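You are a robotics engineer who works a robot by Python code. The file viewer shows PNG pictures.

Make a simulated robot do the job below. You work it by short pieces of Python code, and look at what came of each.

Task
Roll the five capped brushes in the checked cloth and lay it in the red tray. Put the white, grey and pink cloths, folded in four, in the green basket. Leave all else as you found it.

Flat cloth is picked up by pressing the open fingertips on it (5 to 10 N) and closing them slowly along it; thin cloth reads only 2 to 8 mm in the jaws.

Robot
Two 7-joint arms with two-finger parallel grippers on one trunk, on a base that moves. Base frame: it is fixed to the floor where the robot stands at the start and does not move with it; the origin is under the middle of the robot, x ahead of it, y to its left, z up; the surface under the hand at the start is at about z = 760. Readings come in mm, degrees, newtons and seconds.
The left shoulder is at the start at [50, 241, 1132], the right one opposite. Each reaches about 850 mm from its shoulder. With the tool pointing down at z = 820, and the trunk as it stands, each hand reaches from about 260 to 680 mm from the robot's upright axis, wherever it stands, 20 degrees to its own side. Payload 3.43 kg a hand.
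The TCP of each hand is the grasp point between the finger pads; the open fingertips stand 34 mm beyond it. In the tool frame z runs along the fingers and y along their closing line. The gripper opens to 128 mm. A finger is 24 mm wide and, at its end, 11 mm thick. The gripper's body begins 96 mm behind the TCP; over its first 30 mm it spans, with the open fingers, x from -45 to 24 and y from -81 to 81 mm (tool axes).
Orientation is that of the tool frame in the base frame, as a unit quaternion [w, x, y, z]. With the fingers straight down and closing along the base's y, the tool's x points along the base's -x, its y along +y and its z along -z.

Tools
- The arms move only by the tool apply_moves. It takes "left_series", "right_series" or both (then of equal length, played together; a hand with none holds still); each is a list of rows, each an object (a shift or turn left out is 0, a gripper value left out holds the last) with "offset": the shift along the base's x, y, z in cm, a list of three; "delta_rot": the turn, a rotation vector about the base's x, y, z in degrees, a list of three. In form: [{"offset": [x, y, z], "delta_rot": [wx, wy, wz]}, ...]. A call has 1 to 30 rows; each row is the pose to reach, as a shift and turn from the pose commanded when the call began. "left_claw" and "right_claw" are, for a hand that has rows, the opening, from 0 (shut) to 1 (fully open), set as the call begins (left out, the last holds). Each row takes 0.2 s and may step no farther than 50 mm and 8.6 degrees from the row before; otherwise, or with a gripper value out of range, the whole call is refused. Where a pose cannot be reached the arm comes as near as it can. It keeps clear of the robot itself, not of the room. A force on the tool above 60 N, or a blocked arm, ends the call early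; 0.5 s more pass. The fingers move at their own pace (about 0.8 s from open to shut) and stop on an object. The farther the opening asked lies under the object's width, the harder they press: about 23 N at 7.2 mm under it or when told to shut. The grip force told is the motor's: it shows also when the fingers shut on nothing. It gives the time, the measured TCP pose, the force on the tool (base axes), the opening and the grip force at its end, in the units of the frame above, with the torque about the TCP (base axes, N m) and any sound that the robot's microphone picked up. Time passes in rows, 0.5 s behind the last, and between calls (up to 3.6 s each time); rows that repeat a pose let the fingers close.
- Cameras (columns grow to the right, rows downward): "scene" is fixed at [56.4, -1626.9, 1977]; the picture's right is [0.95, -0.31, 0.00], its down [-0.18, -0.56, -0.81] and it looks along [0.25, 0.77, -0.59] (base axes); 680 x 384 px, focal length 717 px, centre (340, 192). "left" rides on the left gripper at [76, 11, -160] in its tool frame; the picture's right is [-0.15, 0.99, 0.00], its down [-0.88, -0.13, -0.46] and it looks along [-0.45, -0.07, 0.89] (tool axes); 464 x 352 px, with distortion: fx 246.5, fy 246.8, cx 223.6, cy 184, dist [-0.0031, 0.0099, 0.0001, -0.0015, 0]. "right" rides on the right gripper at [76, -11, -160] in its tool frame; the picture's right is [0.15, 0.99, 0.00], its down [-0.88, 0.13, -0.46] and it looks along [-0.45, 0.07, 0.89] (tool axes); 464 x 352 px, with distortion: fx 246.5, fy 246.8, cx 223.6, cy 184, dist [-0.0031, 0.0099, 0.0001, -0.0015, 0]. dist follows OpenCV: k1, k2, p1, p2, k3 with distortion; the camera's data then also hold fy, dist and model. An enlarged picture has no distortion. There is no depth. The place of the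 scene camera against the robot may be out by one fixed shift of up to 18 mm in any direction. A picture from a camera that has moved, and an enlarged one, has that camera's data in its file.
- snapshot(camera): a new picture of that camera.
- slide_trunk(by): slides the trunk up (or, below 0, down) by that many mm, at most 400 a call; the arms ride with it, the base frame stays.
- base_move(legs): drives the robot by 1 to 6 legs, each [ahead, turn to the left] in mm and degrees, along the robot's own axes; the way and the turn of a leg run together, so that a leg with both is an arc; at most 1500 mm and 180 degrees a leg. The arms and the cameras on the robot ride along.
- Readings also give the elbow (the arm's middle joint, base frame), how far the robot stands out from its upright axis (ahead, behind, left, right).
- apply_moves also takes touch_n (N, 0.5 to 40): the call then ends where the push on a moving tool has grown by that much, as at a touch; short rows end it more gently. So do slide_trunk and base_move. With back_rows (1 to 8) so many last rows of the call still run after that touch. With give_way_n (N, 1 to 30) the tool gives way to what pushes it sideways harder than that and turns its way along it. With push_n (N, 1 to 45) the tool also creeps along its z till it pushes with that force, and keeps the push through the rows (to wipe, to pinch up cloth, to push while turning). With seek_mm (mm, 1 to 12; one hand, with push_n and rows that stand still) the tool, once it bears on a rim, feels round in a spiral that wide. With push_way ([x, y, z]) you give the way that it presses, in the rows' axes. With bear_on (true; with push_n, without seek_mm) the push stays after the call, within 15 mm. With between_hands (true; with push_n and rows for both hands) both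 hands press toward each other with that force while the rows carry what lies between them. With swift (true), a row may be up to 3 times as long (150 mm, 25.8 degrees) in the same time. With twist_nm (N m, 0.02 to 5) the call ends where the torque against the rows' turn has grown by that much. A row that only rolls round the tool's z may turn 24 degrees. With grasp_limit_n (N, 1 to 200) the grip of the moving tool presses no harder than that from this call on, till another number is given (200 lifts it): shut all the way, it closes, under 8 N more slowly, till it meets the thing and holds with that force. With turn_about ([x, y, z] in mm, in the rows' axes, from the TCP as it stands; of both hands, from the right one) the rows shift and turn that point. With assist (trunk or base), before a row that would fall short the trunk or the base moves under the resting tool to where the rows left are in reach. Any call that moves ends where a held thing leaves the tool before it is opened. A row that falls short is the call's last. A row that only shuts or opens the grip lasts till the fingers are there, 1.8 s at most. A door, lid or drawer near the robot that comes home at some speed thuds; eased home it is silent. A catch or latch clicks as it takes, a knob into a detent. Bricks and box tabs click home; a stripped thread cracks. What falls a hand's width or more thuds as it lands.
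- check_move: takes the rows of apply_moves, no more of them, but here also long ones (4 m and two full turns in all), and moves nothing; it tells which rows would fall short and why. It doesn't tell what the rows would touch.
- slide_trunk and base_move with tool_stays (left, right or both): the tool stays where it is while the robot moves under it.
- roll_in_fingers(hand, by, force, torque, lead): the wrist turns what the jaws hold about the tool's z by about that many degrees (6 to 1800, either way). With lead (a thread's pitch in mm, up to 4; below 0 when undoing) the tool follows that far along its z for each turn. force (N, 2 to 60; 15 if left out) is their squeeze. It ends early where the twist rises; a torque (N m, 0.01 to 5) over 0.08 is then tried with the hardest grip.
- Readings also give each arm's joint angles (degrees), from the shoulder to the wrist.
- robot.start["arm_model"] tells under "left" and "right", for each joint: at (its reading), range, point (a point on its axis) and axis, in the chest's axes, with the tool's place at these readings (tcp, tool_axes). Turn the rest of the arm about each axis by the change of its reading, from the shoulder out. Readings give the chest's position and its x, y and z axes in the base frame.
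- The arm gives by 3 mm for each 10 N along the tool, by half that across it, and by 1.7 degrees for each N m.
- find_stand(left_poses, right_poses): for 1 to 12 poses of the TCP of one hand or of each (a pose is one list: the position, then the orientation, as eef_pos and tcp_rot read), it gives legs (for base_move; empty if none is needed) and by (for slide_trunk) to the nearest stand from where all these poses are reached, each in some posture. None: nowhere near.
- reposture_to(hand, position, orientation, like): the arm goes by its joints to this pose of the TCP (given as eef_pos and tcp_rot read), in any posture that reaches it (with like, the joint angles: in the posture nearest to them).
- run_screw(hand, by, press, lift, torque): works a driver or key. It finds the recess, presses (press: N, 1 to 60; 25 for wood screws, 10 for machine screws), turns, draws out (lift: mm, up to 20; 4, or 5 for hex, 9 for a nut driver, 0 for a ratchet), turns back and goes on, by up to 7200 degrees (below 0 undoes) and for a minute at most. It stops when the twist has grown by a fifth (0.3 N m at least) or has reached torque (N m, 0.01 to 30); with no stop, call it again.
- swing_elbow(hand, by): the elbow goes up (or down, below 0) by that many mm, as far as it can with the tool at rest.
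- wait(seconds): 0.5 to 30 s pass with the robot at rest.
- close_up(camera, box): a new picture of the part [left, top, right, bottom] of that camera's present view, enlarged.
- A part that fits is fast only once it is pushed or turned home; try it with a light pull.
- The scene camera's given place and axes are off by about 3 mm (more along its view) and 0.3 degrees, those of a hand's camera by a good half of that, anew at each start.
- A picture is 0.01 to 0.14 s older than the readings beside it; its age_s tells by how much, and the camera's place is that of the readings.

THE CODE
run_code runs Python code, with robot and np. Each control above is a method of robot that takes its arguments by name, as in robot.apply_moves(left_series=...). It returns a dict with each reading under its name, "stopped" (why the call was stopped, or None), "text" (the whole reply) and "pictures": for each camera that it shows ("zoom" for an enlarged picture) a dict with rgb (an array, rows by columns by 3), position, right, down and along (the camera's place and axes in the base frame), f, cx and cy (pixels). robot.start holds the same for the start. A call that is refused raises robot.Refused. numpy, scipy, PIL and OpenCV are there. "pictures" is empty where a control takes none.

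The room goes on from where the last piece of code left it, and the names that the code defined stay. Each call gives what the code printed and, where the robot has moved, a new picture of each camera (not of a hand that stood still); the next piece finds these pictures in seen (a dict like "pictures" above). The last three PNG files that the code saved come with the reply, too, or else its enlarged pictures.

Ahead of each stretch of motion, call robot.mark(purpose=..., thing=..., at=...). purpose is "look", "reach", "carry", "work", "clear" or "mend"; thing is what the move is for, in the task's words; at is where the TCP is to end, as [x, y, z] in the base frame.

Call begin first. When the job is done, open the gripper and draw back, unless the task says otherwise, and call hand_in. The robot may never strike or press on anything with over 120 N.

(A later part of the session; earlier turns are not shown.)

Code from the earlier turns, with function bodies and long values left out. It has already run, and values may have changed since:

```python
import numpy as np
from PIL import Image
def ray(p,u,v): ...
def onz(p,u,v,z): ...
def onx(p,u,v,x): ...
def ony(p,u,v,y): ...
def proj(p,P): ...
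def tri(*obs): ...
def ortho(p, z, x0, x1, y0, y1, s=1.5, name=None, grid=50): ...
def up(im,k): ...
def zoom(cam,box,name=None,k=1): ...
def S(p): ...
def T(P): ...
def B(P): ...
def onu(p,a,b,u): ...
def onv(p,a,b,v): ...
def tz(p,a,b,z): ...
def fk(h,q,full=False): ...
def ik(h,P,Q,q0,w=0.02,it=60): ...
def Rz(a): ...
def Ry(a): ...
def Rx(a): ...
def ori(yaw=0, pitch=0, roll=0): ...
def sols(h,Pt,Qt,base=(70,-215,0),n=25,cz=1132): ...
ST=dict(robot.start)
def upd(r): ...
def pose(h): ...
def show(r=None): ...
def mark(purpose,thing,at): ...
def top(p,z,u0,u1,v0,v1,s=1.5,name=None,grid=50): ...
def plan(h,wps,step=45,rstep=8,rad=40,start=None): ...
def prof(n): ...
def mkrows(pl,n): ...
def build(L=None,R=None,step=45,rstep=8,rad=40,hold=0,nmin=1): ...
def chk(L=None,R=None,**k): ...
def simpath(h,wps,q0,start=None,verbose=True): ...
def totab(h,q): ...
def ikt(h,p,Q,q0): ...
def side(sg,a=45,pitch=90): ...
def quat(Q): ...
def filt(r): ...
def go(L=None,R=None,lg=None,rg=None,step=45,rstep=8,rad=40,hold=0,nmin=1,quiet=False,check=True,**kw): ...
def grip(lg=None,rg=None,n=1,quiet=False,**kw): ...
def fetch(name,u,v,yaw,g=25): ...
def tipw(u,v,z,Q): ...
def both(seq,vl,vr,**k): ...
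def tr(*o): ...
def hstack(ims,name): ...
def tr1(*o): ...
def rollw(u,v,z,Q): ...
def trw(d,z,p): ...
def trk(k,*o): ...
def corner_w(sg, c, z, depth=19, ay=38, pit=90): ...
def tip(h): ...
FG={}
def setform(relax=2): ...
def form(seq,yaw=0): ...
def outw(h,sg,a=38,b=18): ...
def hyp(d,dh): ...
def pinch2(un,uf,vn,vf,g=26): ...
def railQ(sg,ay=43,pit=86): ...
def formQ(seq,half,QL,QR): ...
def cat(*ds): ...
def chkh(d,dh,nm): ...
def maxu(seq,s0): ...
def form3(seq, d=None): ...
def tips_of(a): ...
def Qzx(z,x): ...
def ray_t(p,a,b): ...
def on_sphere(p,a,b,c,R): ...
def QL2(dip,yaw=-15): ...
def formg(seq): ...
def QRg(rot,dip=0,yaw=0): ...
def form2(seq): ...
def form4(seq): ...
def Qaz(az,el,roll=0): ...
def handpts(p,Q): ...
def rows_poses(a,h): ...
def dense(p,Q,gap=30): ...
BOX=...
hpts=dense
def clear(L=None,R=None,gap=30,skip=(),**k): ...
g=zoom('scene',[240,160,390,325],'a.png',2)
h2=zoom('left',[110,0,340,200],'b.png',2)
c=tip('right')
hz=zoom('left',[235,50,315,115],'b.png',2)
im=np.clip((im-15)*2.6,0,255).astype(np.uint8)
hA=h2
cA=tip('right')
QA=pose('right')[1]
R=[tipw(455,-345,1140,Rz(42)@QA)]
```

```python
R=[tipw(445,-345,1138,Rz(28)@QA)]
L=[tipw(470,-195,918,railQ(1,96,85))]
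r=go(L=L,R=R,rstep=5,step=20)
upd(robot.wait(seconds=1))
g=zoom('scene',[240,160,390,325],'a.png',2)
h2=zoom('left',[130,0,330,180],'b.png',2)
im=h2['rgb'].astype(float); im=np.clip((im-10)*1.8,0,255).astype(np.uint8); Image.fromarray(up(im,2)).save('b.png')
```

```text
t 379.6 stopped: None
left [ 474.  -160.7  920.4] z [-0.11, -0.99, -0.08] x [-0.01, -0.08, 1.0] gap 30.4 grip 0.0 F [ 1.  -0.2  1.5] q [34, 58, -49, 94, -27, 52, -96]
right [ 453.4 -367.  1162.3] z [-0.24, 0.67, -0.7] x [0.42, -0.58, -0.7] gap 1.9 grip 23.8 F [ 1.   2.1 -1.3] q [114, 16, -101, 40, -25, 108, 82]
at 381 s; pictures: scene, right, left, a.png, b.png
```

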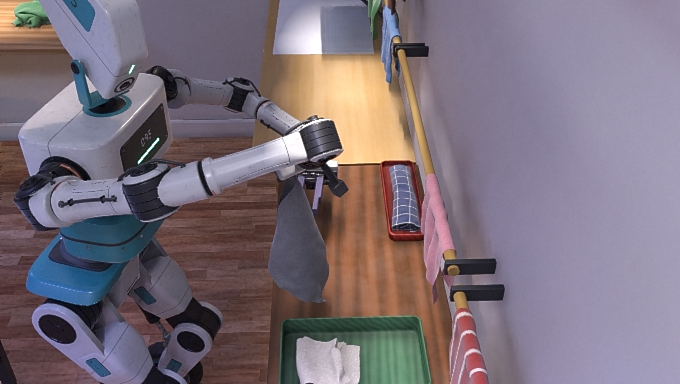

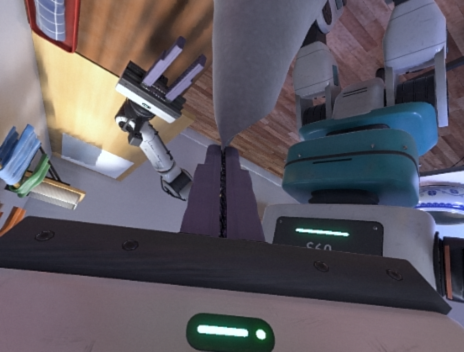

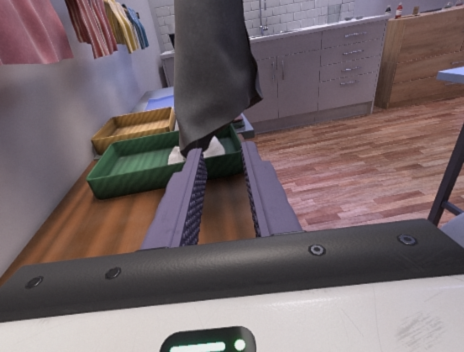

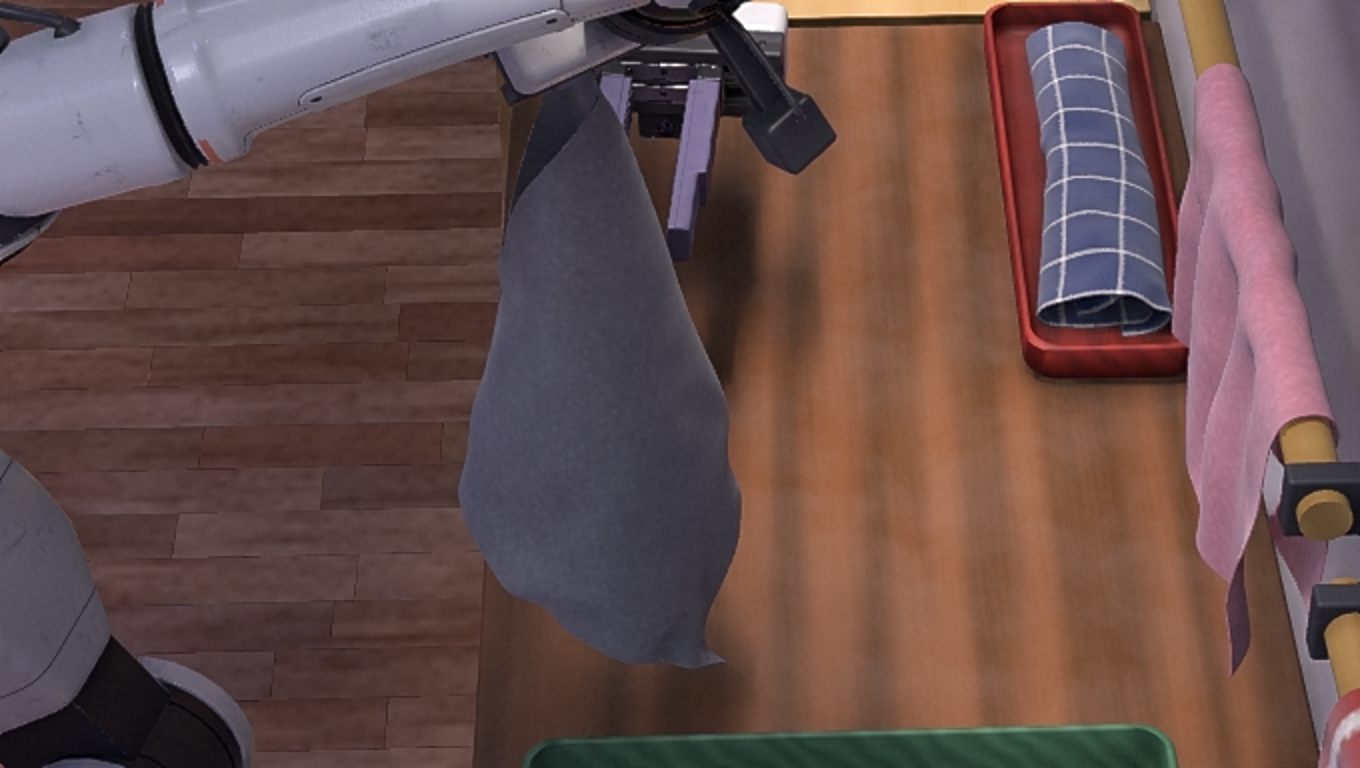

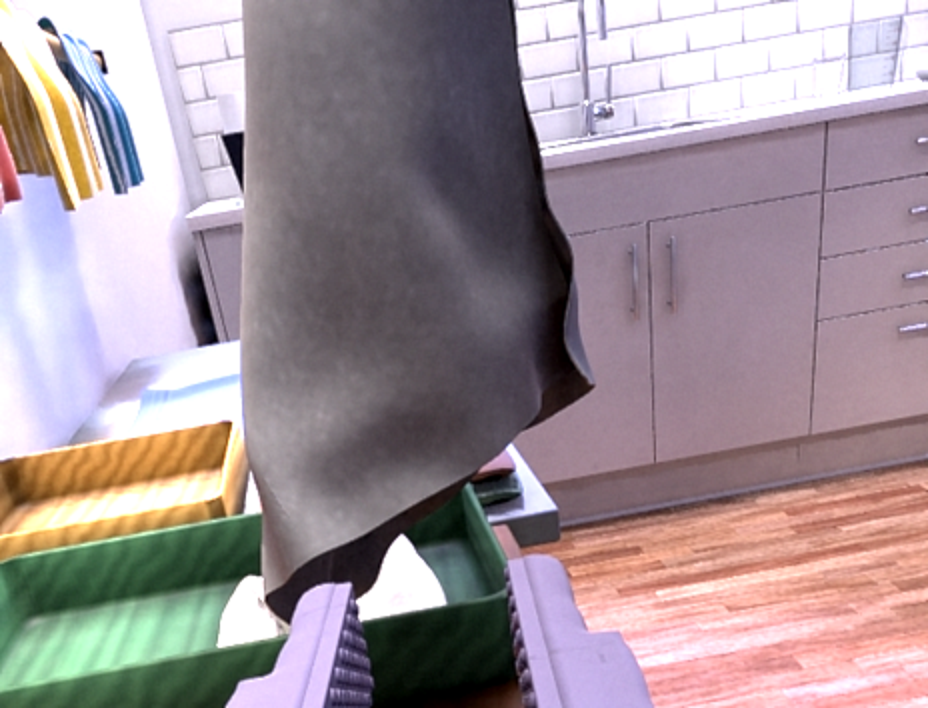

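```python
def two_rays(o1,d1,o2,d2):
    A=np.column_stack([d1,-d2]); t=np.linalg.lstsq(A,o2-o1,rcond=None)[0]; a,b=o1+d1*t[0],o2+d2*t[1]; return (a+b)/2,np.linalg.norm(a-b)
c=tip('right'); M=Rz(28)
o1,d1=ray_t(hA,635/2,308/2); o1=c+M@(o1-cA); d1=M@d1
o2,d2=ray_t(h2,594/2,385/2)
P,e=two_rays(o1,d1,o2,d2); print(P,e,np.linalg.norm(P-c))
o1,d1=ray_t(hA,625/2,270/2); o1=c+M@(o1-cA); d1=M@d1
print(two_rays(o1,d1,*ray_t(h2,564/2,335/2)))
print('fold',c+M@(np.array([373.8,-385.5,906.5])-cA), 2*proj(h2,B(c+M@(np.array([373.8,-385.5,906.5])-cA))))
hz=zoom('left',[225,50,285,120],'b.png',2)
im=hz['rgb'].astype(float); im=np.clip((im-10)*2.2,0,255).astype(np.uint8); Image.fromarray(up(im,2)).save('b.png')
```

```text
[ 401.3 -327.9  930.3] 3.187141195981219 213.37116172224012
(array([ 408.3, -335. ,  943.8]), np.float64(0.8658891638110553))
fold [ 394.7 -400.   905.1] [568.1 403.8]
at 382 s; pictures: b.png
```

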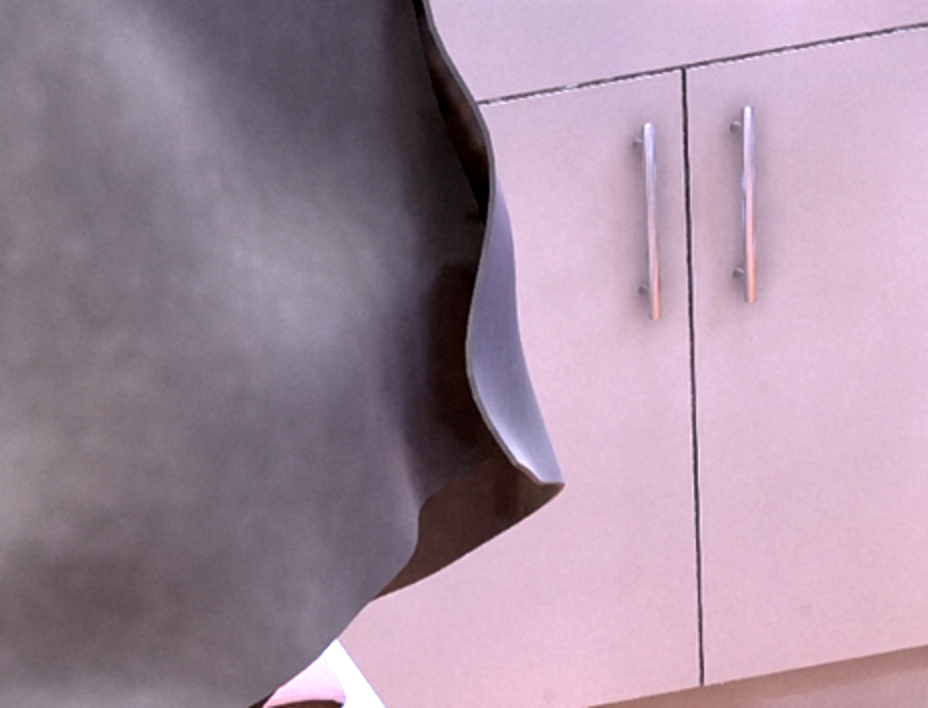

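```python
def match(rayA,curve,pic):
    best=None
    cv=np.array(curve,float)
    for a,b in zip(cv[:-1],cv[1:]):
        for t in np.linspace(0,1,15):
            q=a+(b-a)*t; P,e=two_rays(*rayA,*ray_t(pic,q[0]/2,q[1]/2))
            if best is None or e<best[1]: best=(P.round(0),round(e,1),q.round(0))
    return best
def rA(x,y):
    o,d=ray_t(hA,x/2,y/2); return c+M@(o-cA),M@d
cv=[(265,595),(300,565),(380,520),(480,468),(535,420),(540,395),(572,372)]
for px in[(420,403),(480,385),(560,352),(600,330),(625,317),(642,311)]: print(px,match(rA(*px),cv,h2))
print('corner',two_rays(*rA(635,308),*ray_t(hz,520/2,467/2)))
```

```text
(420, 403) (array([ 496., -310.,  897.]), np.float64(0.1), array([329., 549.]))
(480, 385) (array([ 468., -317.,  904.]), np.float64(0.0), array([409., 505.]))
(560, 352) (array([ 431., -323.,  917.]), np.float64(0.2), array([511., 441.]))
(600, 330) (array([ 420., -334.,  922.]), np.float64(0.2), array([537., 411.]))
(625, 317) (array([ 416., -347.,  924.]), np.float64(0.1), array([540., 395.]))
(642, 311) (array([ 411., -351.,  925.]), np.float64(0.1), array([551., 387.]))
corner (array([ 403.4, -332.2,  930.7]), np.float64(0.4034860545185722))
at 382 s; pictures: none, as the robot has not moved
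```

```python
sh=np.array([-25,0,30.]); Qr_=pose('right')[1]
R=[tipw(*(c+sh),Qr_)]
G=np.array([424,-330,920.5])+sh
def Qbelow(az,el):  # x along the wall's tangent (az), fingers inward and up
    t=np.array([np.cos(np.radians(az)),np.sin(np.radians(az)),0]); n=np.array([t[1],-t[0],0])
    return Qzx(n*np.cos(np.radians(el))+np.array([0,0,np.sin(np.radians(el))]),t+np.array([0,0,-0.2]))
Qb=Qbelow(30,42)
L=[tipw(420,-225,915,Qzx((0.2,-0.95,0.25),(0.7,0.3,0.6))),tipw(*(G-55*Qb[:,2]),Qb)]
clear(L=L+[tipw(*(G+np.array([0,0,20])),Qb)],R=R,gap=40,step=30); chk(L=L+[tipw(*(G+np.array([0,0,20])),Qb)],R=R,step=30)
```

```text
left {'table': (0, 12)}
right {}
rows 17
every row is in reach
at 382 s; pictures: scene
```

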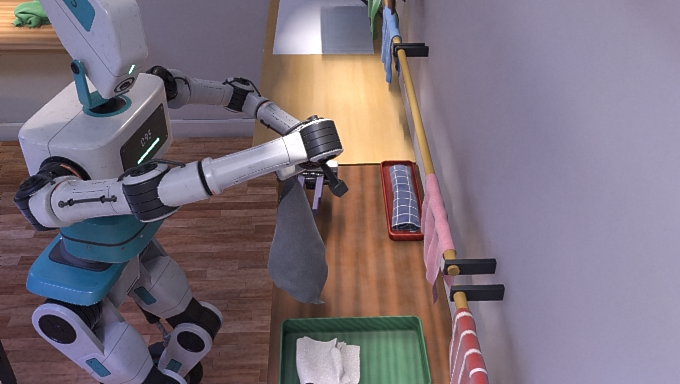

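```python
import inspect
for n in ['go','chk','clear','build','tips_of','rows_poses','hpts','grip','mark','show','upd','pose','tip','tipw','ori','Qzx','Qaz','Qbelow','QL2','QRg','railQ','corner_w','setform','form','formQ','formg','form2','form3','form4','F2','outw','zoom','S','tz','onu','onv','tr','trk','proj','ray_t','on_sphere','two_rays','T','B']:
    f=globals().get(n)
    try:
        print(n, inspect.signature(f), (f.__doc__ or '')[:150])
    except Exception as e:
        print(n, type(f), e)
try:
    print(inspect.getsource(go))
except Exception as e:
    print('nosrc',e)
print({k:(v if not isinstance(v,np.ndarray) else np.round(v,2).tolist()) for k,v in FG.items()})
print(pose('left'),pose('right'),tip('left'),tip('right'))
print(ST.keys())
```

```text
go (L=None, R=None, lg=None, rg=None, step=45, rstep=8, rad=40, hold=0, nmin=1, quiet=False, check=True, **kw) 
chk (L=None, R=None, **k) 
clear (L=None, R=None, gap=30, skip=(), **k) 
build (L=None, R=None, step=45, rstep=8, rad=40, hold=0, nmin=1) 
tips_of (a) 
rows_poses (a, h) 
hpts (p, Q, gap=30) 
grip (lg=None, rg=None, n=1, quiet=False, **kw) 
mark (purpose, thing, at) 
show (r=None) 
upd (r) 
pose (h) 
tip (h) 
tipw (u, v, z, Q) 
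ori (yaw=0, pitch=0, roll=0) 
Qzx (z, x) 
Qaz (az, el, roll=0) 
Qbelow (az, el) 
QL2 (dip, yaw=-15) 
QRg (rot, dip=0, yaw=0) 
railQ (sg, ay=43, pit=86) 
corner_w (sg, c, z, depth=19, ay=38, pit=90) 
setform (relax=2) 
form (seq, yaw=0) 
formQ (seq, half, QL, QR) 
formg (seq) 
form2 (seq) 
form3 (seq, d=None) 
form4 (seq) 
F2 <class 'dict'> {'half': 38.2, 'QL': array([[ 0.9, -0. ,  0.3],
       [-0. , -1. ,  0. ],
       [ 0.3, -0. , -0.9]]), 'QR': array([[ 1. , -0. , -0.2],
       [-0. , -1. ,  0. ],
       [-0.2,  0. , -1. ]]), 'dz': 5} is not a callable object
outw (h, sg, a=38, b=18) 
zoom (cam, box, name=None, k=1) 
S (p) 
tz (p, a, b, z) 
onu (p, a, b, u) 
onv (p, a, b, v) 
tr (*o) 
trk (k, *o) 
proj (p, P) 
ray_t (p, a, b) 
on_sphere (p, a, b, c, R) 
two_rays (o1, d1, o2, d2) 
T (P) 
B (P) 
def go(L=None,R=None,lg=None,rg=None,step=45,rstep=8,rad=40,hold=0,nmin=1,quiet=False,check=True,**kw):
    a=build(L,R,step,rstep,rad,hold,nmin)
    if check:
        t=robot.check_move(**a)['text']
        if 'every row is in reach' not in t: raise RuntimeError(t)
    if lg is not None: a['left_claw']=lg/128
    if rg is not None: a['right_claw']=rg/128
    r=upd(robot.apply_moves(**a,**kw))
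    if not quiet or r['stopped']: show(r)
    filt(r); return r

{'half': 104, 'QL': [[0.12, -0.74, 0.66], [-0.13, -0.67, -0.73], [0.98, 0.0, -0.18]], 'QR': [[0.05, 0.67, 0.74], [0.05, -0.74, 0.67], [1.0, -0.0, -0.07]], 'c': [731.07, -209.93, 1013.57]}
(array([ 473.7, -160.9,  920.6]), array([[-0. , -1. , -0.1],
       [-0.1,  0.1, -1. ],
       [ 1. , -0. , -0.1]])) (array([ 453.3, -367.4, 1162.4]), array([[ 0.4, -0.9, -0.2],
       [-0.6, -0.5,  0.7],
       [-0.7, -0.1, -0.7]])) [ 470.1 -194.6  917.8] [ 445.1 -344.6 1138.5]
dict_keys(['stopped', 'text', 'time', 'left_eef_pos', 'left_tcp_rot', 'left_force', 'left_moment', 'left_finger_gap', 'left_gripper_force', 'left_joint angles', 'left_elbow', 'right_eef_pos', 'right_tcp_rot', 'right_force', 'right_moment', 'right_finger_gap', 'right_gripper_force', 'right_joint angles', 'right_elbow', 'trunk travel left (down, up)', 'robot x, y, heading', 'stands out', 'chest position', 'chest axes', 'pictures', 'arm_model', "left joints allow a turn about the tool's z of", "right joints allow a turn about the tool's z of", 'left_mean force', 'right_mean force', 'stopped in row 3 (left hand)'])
at 382 s; pictures: none, as the robot has not moved
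```

```python
from PIL import Image
ps=robot.snapshot(camera='scene')['pictures']['scene']; pl=robot.snapshot(camera='left')['pictures']['left']; pr=robot.snapshot(camera='right')['pictures']['right']
Image.fromarray(ps['rgb']).resize((1360,768),Image.LANCZOS).save('/tmp/s.png')
Image.fromarray(pl['rgb']).resize((928,704),Image.LANCZOS).save('/tmp/l.png')
Image.fromarray(pr['rgb']).resize((928,704),Image.LANCZOS).save('/tmp/r.png')
print(ST['trunk travel left (down, up)'],ST['robot x, y, heading'],ST['chest position'])
```

```text
[-300.0, 101.0] [-61.4, -161.7, -31.5] [-60.4, -161.1, 1128.3]
at 382 s; pictures: s.png, l.png, r.png
```

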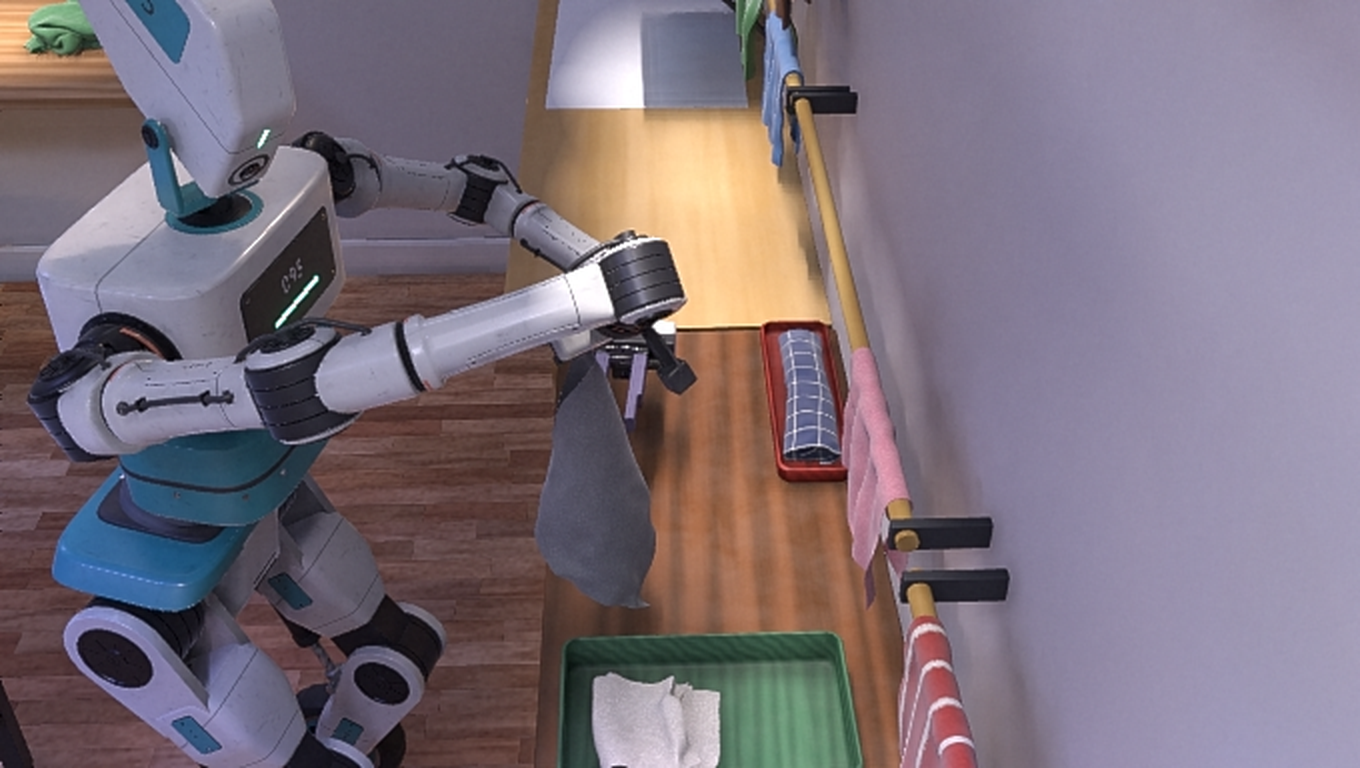

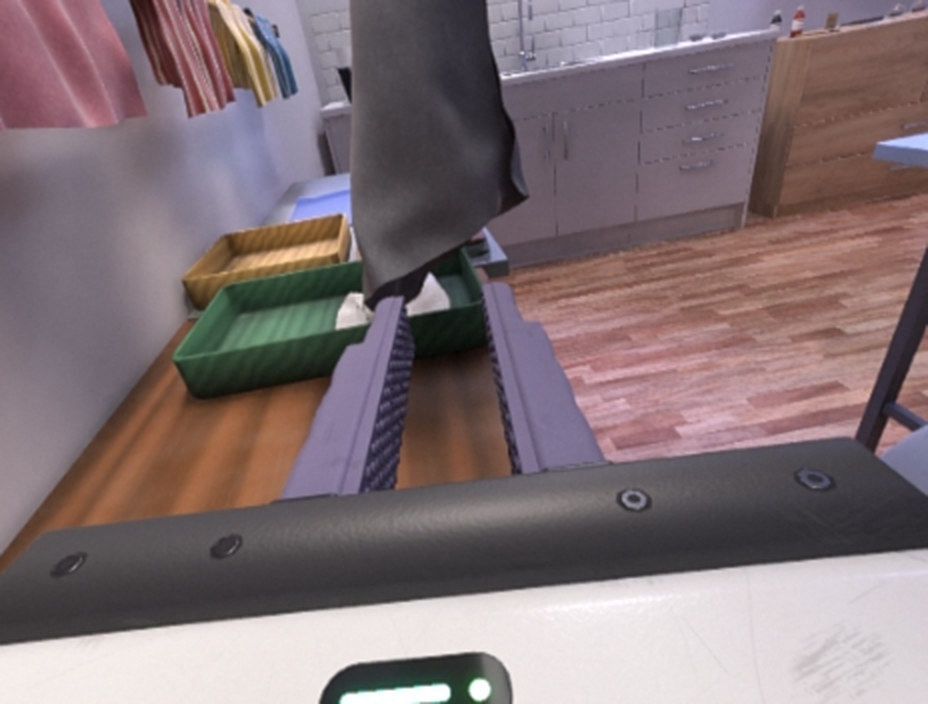

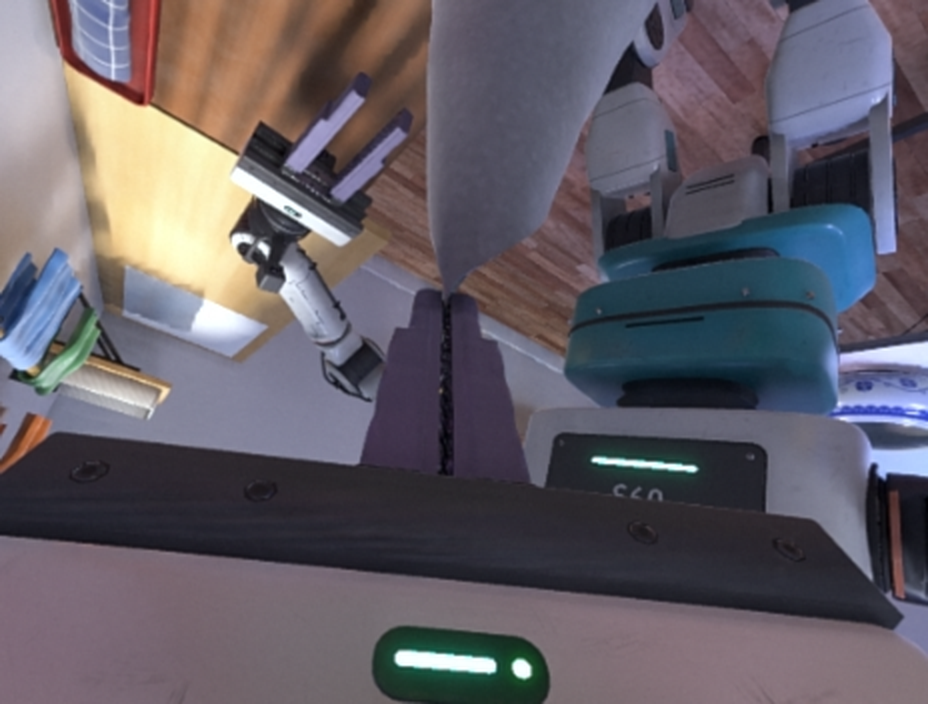

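```python
print(BOX)
G=np.array([424,-330,920.5]); QB=Qbelow(30,42); nB=np.array([0.5,-0.866,0])
print(np.round(QB,2))
for sh in [(0,0,0),(-25,0,30),(-15,0,0)]:
    sh=np.array(sh,float); g=G+sh
    L=[tipw(*(g-40*nB+np.array([0,0,-18])),QB),tipw(*(g-3*nB+np.array([0,0,-2])),QB),tipw(*(g+np.array([0,0,20])),QB)]
    p,Q=pose('right'); R=[(p+sh,Q)]
    a=build(L,R if sh.any() else None)
    print(sh,len(a['left_series']),robot.check_move(**a)['text'][:300])
    zmin=[]
    for p_,Q_ in rows_poses(a,'left'):
        w=hpts(p_,Q_,40); m=w[:,0]>375
        zmin.append(round(w[m,2].min()) if m.any() else None)
    print(zmin)
```

```text
{'table': ([384, -660, 722], [802, 225, 760]), 'bkL': ([412, -442, 760], [724, -434, 806]), 'bkR': ([412, -634, 760], [724, -626, 806]), 'bkN': ([412, -634, 760], [420, -434, 806]), 'bkF': ([716, -634, 760], [724, -434, 806]), 'wall': ([802, -2000, 0], [900, 2000, 3000]), 'rail': ([715, -640, 1132], [740, 900, 1156]), 'pink': ([703, -600, 1003], [745, -370, 1156]), 'stripe': ([700, -1000, 990], [745, -660, 1160]), 'tray': ([686, -133, 760], [790, 220, 800])}
[[ 0.9 -0.2  0.4]
 [ 0.4  0.7 -0.6]
 [-0.1  0.7  0.7]]
[0. 0. 0.] 16 every row is in reach
[873, 853, 832, 811, 787, 763, 742, 723, 706, 695, 681, 711, 732, 729, 744, 762]
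[-25.   0.  30.] 16 every row is in reach
[874, 856, 837, 819, 797, 775, 756, 739, 725, 716, 722, 763, 758, 760, 776, 794]
[-15.   0.   0.] 16 every row is in reach
[873, 853, 832, 811, 787, 763, 741, 722, 706, 695, 699, 724, 731, 731, 744, 762]
at 382 s; pictures: scene
```

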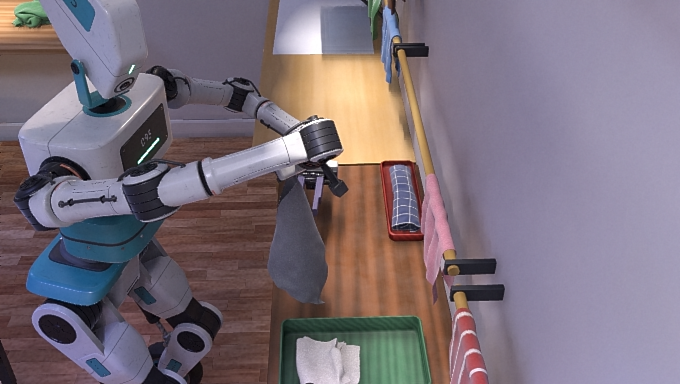

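```python
sh=np.array([-25,0,30.]); g=G+sh+np.array([0,0,90.])
mark('reach','grey cloth',g-40*nB-34*QB[:,2])
r=upd(robot.slide_trunk(by=90)); show(r)
L=[tipw(*(g-45*nB+np.array([0,0,-20])),QB)]
p,Q=pose('right'); R=[(p+sh,Q)]
clear(L,R,gap=40)
go(L,R,lg=40,step=35,grasp_limit_n=200)
```

```text
t 383.5 stopped: None
left [ 473.5 -161.4 1009.6] z [-0.11, -0.99, -0.08] x [-0.01, -0.08, 1.0] gap 30.4 grip 0.0 F [ 1.6 -1.1  1.8] q [34, 58, -50, 95, -26, 52, -97]
right [ 453.2 -367.4 1251.2] z [-0.24, 0.67, -0.7] x [0.42, -0.58, -0.7] gap 1.9 grip 23.4 F [ 0.8 -0.2 -0.9] q [114, 16, -103, 41, -23, 107, 81]
left {'table': (42, 10)}
right {}
t 387.0 stopped: None
left [ 363.4 -269.3  999.1] z [0.37, -0.64, 0.67] x [0.91, 0.41, -0.11] gap 40.3 grip 0.1 F [ 3.1 -1.3  3.7] q [1, 21, -49, 93, 18, 55, -85]
right [ 427.7 -366.9 1282.5] z [-0.24, 0.67, -0.7] x [0.42, -0.58, -0.7] gap 1.9 grip 23.5 F [ 3.2  2.2 -2.8] q [118, 20, -101, 48, -22, 106, 86]
at 387 s; pictures: scene, right, left
```

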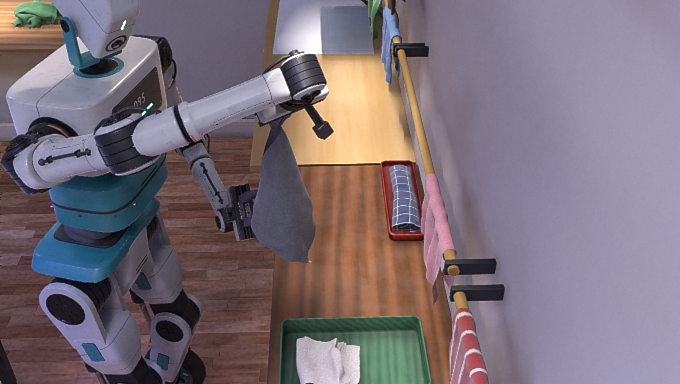

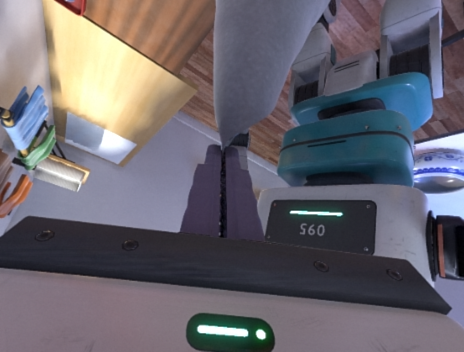

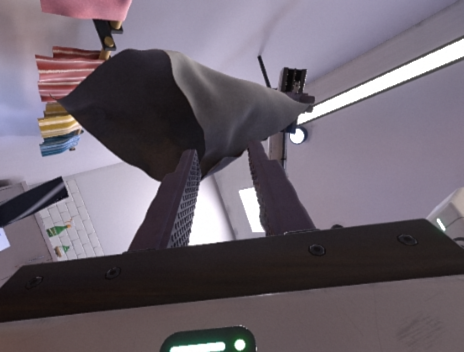

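```python
from PIL import ImageDraw
pl_prev=pl
z1=zoom('left',[130,60,330,220])
im=Image.fromarray(z1['rgb']); print(im.size)
d=ImageDraw.Draw(im)
dz=np.array([-25,0,120.])
for P,c in((G+dz,'red'),(np.array([403,-332,931])+dz,'lime'),(np.array([405,-359,927])+dz,'cyan'),(tip('left'),'yellow')):
    x,y=proj(z1,B(P)); d.ellipse([x-3,y-3,x+3,y+3],outline=c); print(c,x,y)
im=im.resize((im.size[0]*2,im.size[1]*2),Image.LANCZOS); im.save('/tmp/a.png')
z2=zoom('scene',[225,170,335,275],'/tmp/b.png',2)
```

```text
(464, 354)
red 181.38556048004222 183.87007636196068
lime 211.54893332371245 222.75441341549023
cyan 173.85554205257105 233.02298998244362
yellow 217.68773447647936 222.5456753111659
at 387 s; pictures: a.png, b.png
```

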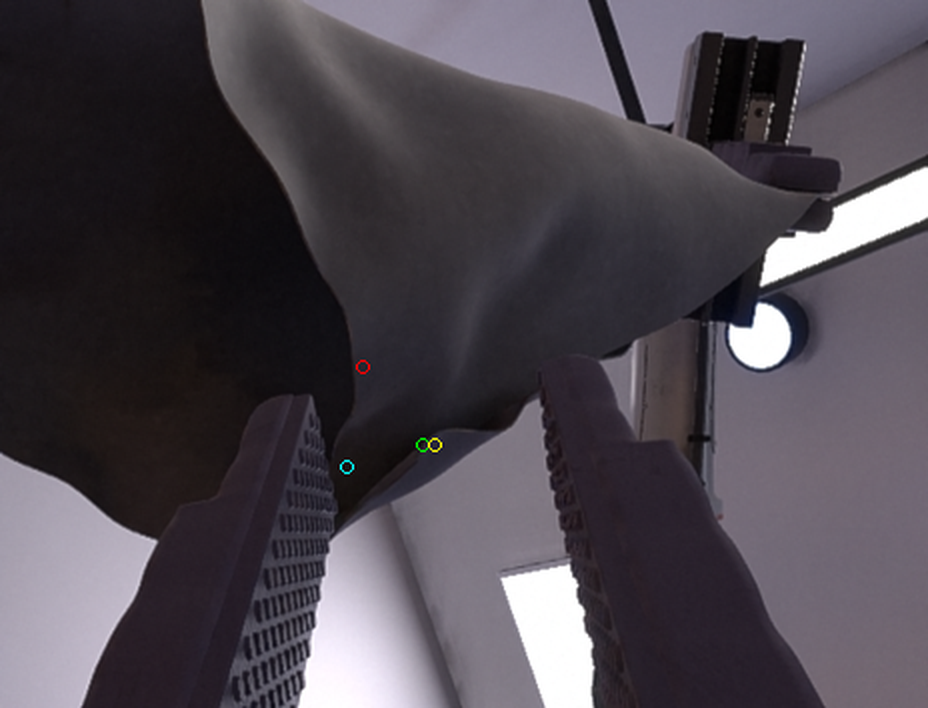

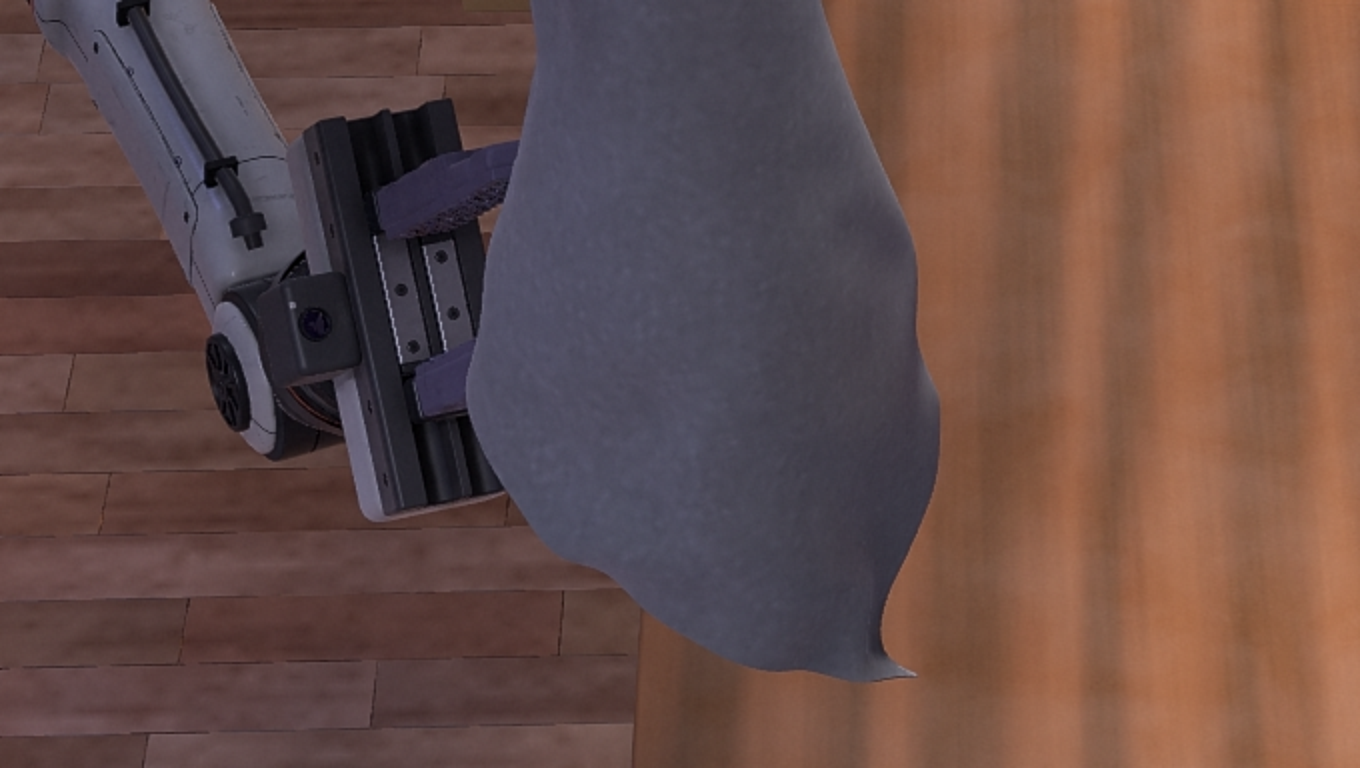

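```python
g=G+np.array([-25.5,0.5,120.])+np.array([0,0,-1.])
mark('reach','grey cloth',g+np.array([0,0,20])-34*QB[:,2])
go([tipw(*(g-3*nB+np.array([0,0,-3])),QB),tipw(*(g+np.array([0,0,20])),QB)],step=20,rad=15)
z1=zoom('left',[130,60,330,220],'/tmp/a.png',2)
```

```text
t 388.2 stopped: None
left [ 386.9 -308.1 1036.1] z [0.37, -0.64, 0.67] x [0.91, 0.41, -0.11] gap 40.3 grip 0.1 F [ 2.8 -2.6  3.2] q [6, 16, -48, 94, 18, 47, -86]
right [ 427.9 -367.1 1282.2] z [-0.24, 0.67, -0.7] x [0.42, -0.58, -0.7] gap 1.9 grip 22.7 F [ 3.1  2.1 -2.8] q [118, 20, -101, 48, -22, 106, 86]
at 388 s; pictures: scene, left, a.png
```

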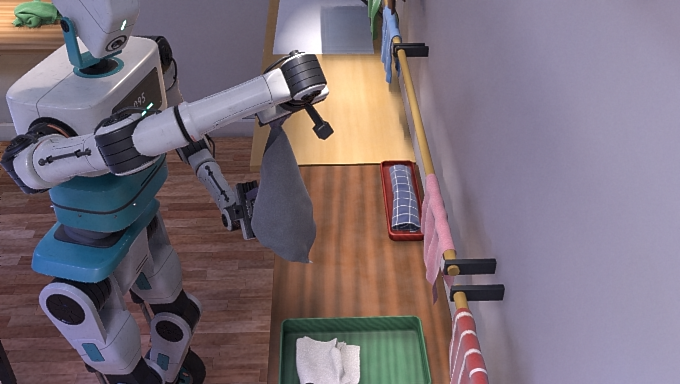

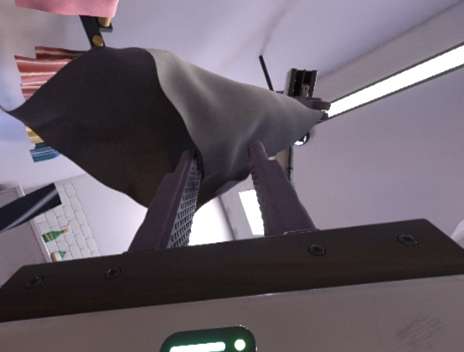

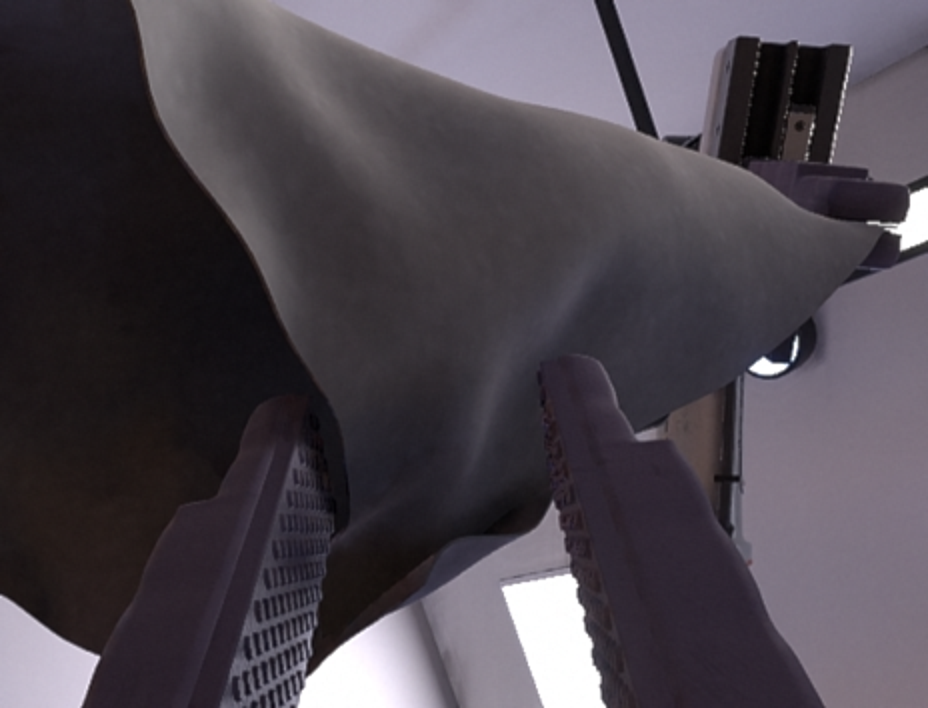

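```python
z0=dict(z1); z0['position']=np.array(z1['position'])+B(np.array([363.4,-269.3,999.1])-pose('left')[0])
p,Q=pose('left')
for a,b in(((354,395),(349,497)),((340,432),(338,538)),((445,430),(462,537)),((522,418),(537,527)),((340,300),(312,375)),((215,85),(158,118))):
    X,e=trk(2,(z0,*a),(z1,*b)); print(np.round(X,1),np.round(e,1),'tool',np.round((X-p)@Q,1))
```

```text
[ 395.8 -349.2 1049.2] [0.1 0.1] tool [-10.1 -18.9  38.6]
[ 388.8 -360.7 1050. ] [0.6 0.6] tool [-21.2 -24.3  43.9]
[ 380.3 -342.6 1067.5] [0. 0.] tool [-23.4   2.   40.8]
[ 376.9 -329.2 1078.6] [2. 2.] tool [-22.2  19.5  38.4]
[ 418.8 -341.4 1047.4] [2. 2.] tool [ 14.2 -19.8  40.8]
[ 454.4 -303.3 1010.5] [0.6 0.6] tool [ 65.9 -29.4   4.5]
at 388 s; pictures: none, as the robot has not moved
```

```python
plS=dict(pl); plS['position']=np.array(pl['position'])+B(np.array([-25.3,0.3,119.8]))
im=Image.fromarray(pl['rgb']).crop((165,50,285,170)).resize((960,960),Image.BICUBIC)
im=im.point(lambda x:min(255,int(255*(x/255)**0.6)))
d=ImageDraw.Draw(im)
cols=['red','lime','cyan','yellow','magenta','orange']
for (a,b),c in zip(((349,497),(338,538),(462,537),(312,375),(158,118),(245,250)),cols):
    o,dr=ray_t(z1,a/2,b/2)
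    for t in range(150,270,10):
        P=o+dr*t; x,y=proj(plS,B(P)); X=((x+0.5-165)*8,(y+0.5-50)*8)
        d.ellipse([X[0]-2,X[1]-2,X[0]+2,X[1]+2],fill=c)
        if t%50==0: d.text((X[0]+4,X[1]),str(t),fill=c)
im.save('/tmp/a.png')
```

```text
at 388 s; pictures: a.png
```

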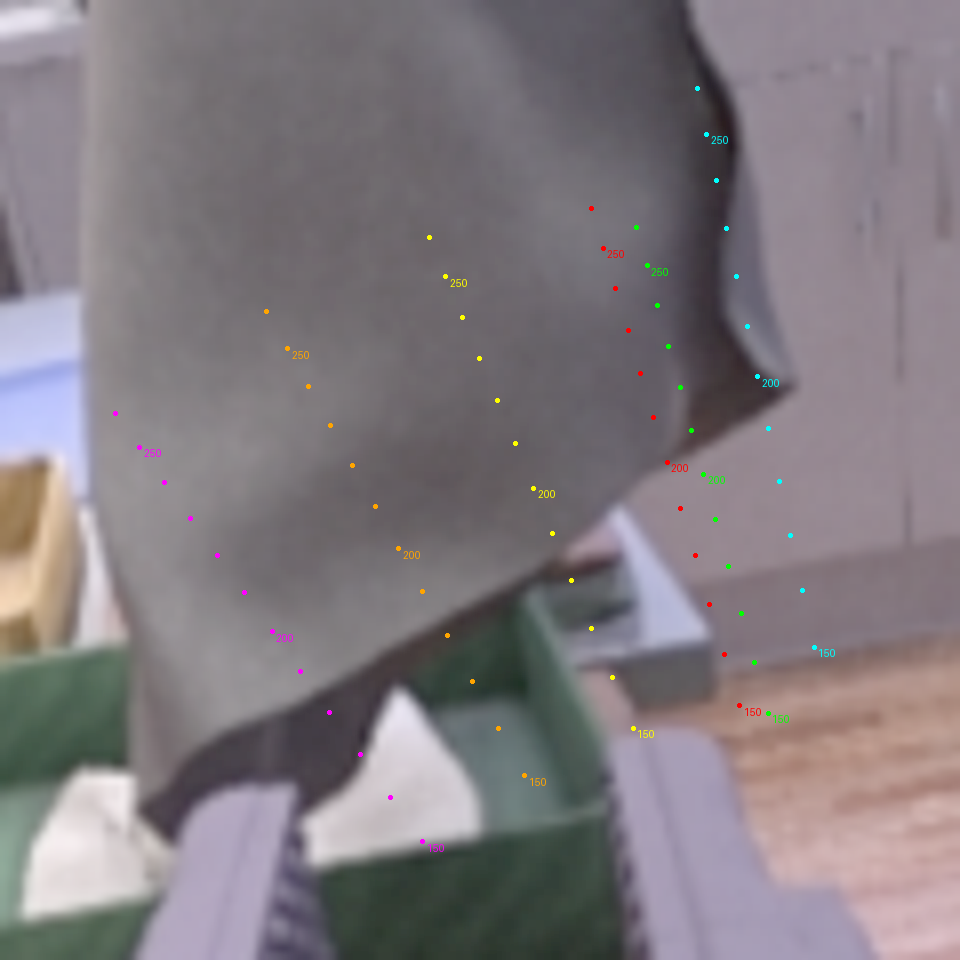

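```python
for (a,b),t in(((349,497),201),((338,538),210),((462,537),200),((312,375),186),((245,250),184),((158,118),185)):
    o,dr=ray_t(z1,a/2,b/2); P=o+dr*t; print(np.round(P,1),'tool',np.round((P-p)@Q,1))
```

```text
[ 395.8 -334.1 1039.2] tool [ -2.9 -16.4  22.1]
[ 389.1 -344.1 1040.2] tool [-13.1 -20.8  26.7]
[ 381.9 -323.  1052.2] tool [-12.3   3.1  18.6]
[ 416.9 -319.9 1031.2] tool [ 23.  -17.4  15.3]
[ 438.4 -316.7 1025.2] tool [ 44.4 -24.1  17.2]
[ 460.1 -314.9 1017.4] tool [ 65.6 -33.1  18.7]
at 388 s; pictures: none, as the robot has not moved
```

```python
p,Q=pose('left')
go([(p+4.5*Q[:,0]+4*Q[:,2],Q)],quiet=True)
grip(0,None,n=4)
z1=zoom('left',[130,60,330,220],'/tmp/a.png',2)
```

```text
t 390.5 stopped: None
left [ 391.8 -308.  1038.8] z [0.37, -0.64, 0.67] x [0.91, 0.41, -0.11] gap 1.9 grip 23.4 F [ 1.8 -2.5  2.9] q [6, 16, -48, 94, 18, 46, -85]
right [ 427.9 -367.1 1282.1] z [-0.24, 0.67, -0.7] x [0.42, -0.58, -0.7] gap 1.9 grip 23.2 F [ 3.2  2.3 -2.8] q [118, 20, -101, 48, -22, 106, 86]
at 391 s; pictures: scene, left, a.png
```

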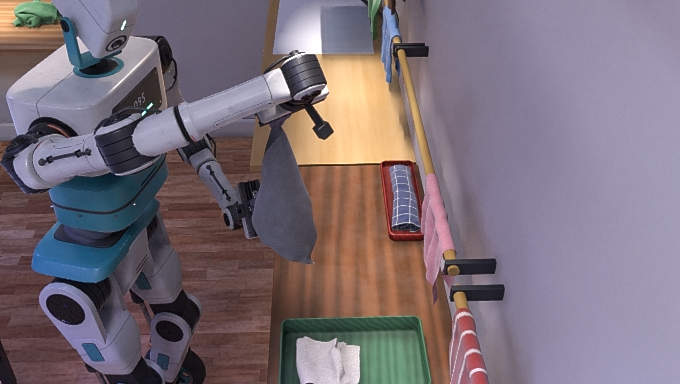

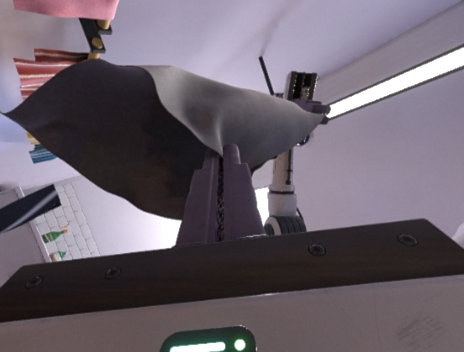

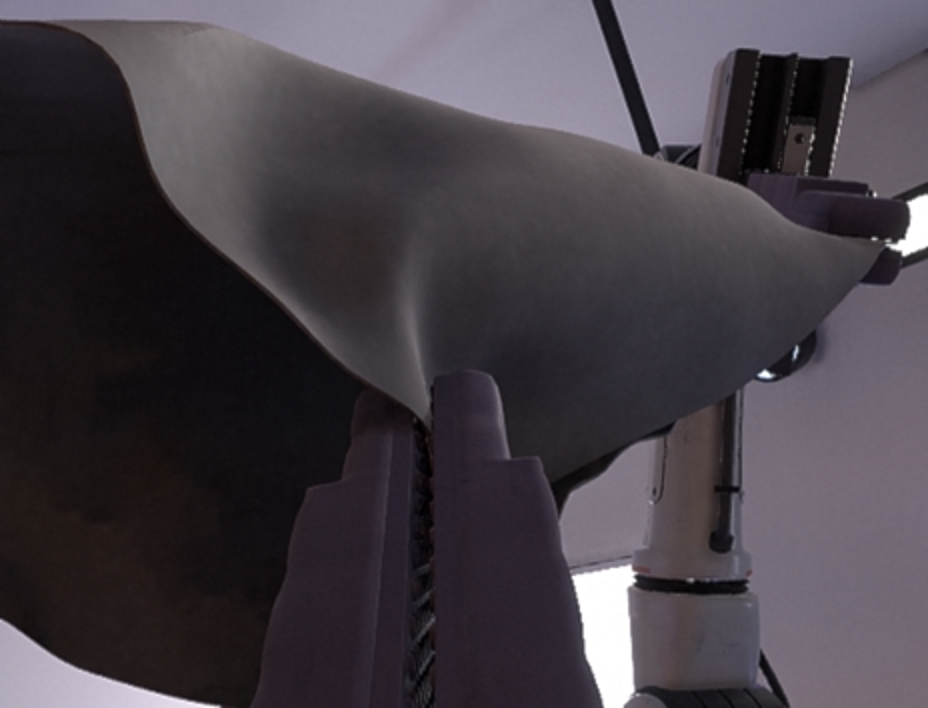

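```python
def Q1(sg,dip,rot=90,yaw=0):
    c,s=np.cos(np.radians(dip)),np.sin(np.radians(dip))
    return Rz(yaw)@Ry(rot-90)@Qzx((0,-sg*c,-s),(1,0,0))
print(np.round(Q1(1,43,83),2), np.round(Ry(83)@FG['QL'],2))
# grip depth of the left
p,Q=pose('left'); o,dr=ray_t(z1,428/2,430/2); o=(o-p)@Q; dr=dr@Q; print('edge enters jaws at',o+dr*(12-o[0])/dr[0])
o,dr=ray_t(z1,433/2,376/2); o=(o-p)@Q; dr=dr@Q; print('tip at',o+dr*(12-o[0])/dr[0])
def seqY(dl=80,dr_=70,rot=65,v=-175):
    L=[tipw(440,-235,1057,Q1(1,0,90,0)),tipw(530,v+15,1055,Q1(1,45,rot+10,-45)),tipw(580,v,1027,Q1(1,dl,rot,-90))]
    R=[tipw(400,-365,1203,Qzx((0,0.6,-0.8),(0.9,-0.3,-0.3))),tipw(388,v-127,1095,Q1(-1,58,rot+20,-45)),tipw(373,v,1055,Q1(-1,dr_,rot,-90))]
    return dict(L=L,R=R)
for kw in (dict(),dict(dl=70,rot=55),dict(dl=85,rot=75,dr_=75)):
    s=seqY(**kw); a=build(**s); print(kw,len(a['left_series'])); 
    if len(a['left_series'])<=30: print(robot.check_move(**a)['text'][:500])
    t=tips_of(a); print(np.round(np.linalg.norm(t['left']-t['right'],axis=1)))
    clear(**s,gap=2)
```

```text
[[ 1.  -0.1  0.1]
 [ 0.  -0.7 -0.7]
 [ 0.1  0.7 -0.7]] [[ 1.  -0.1 -0.1]
 [-0.1 -0.7 -0.7]
 [-0.   0.7 -0.7]]
edge enters jaws at [12.   0.7 10.9]
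tip at [12.   1.5 39.1]
{} 21
right hand would fall short: row 21 (row 21: the arm would meet the robot's body; short by 8.0 mm and 3.0 degrees; no clear posture reaches the last pose from here; it does with the tool turned by [13.0, 8.0, -1.0] degrees about the base axes; with assist the robot looks for a place from which the rows are in reach)
[193. 188. 185. 184. 185. 188. 189. 183. 172. 165. 162. 162. 166. 169. 172. 176. 181. 187. 196. 204. 209.]
left {'rail': (25, 21)}
right {}
{'dl': 70, 'rot': 55} 20
right hand would fall short: row 18, 19, 20 (row 18: the arm would meet the robot's body; short by 10.0 mm and 4.0 degrees; no clear posture reaches the last pose from here; it does with the tool turned by [29.0, -2.0, 8.0] degrees about the base axes; with assist the robot looks for a place from which the rows are in reach)
[193. 186. 183. 181. 181. 182. 179. 171. 163. 159. 158. 160. 164. 167. 172. 177. 184. 194. 203. 209.]
left {'rail': (0, 20)}
right {}
{'dl': 85, 'rot': 75, 'dr_': 75} 22
every row is in reach
[194. 189. 186. 187. 189. 192. 195. 192. 183. 173. 167. 163. 168. 171. 173. 176. 179. 184. 190. 197. 204. 209.]
left {'rail': (25, 13)}
right {}
at 393 s; pictures: scene
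```

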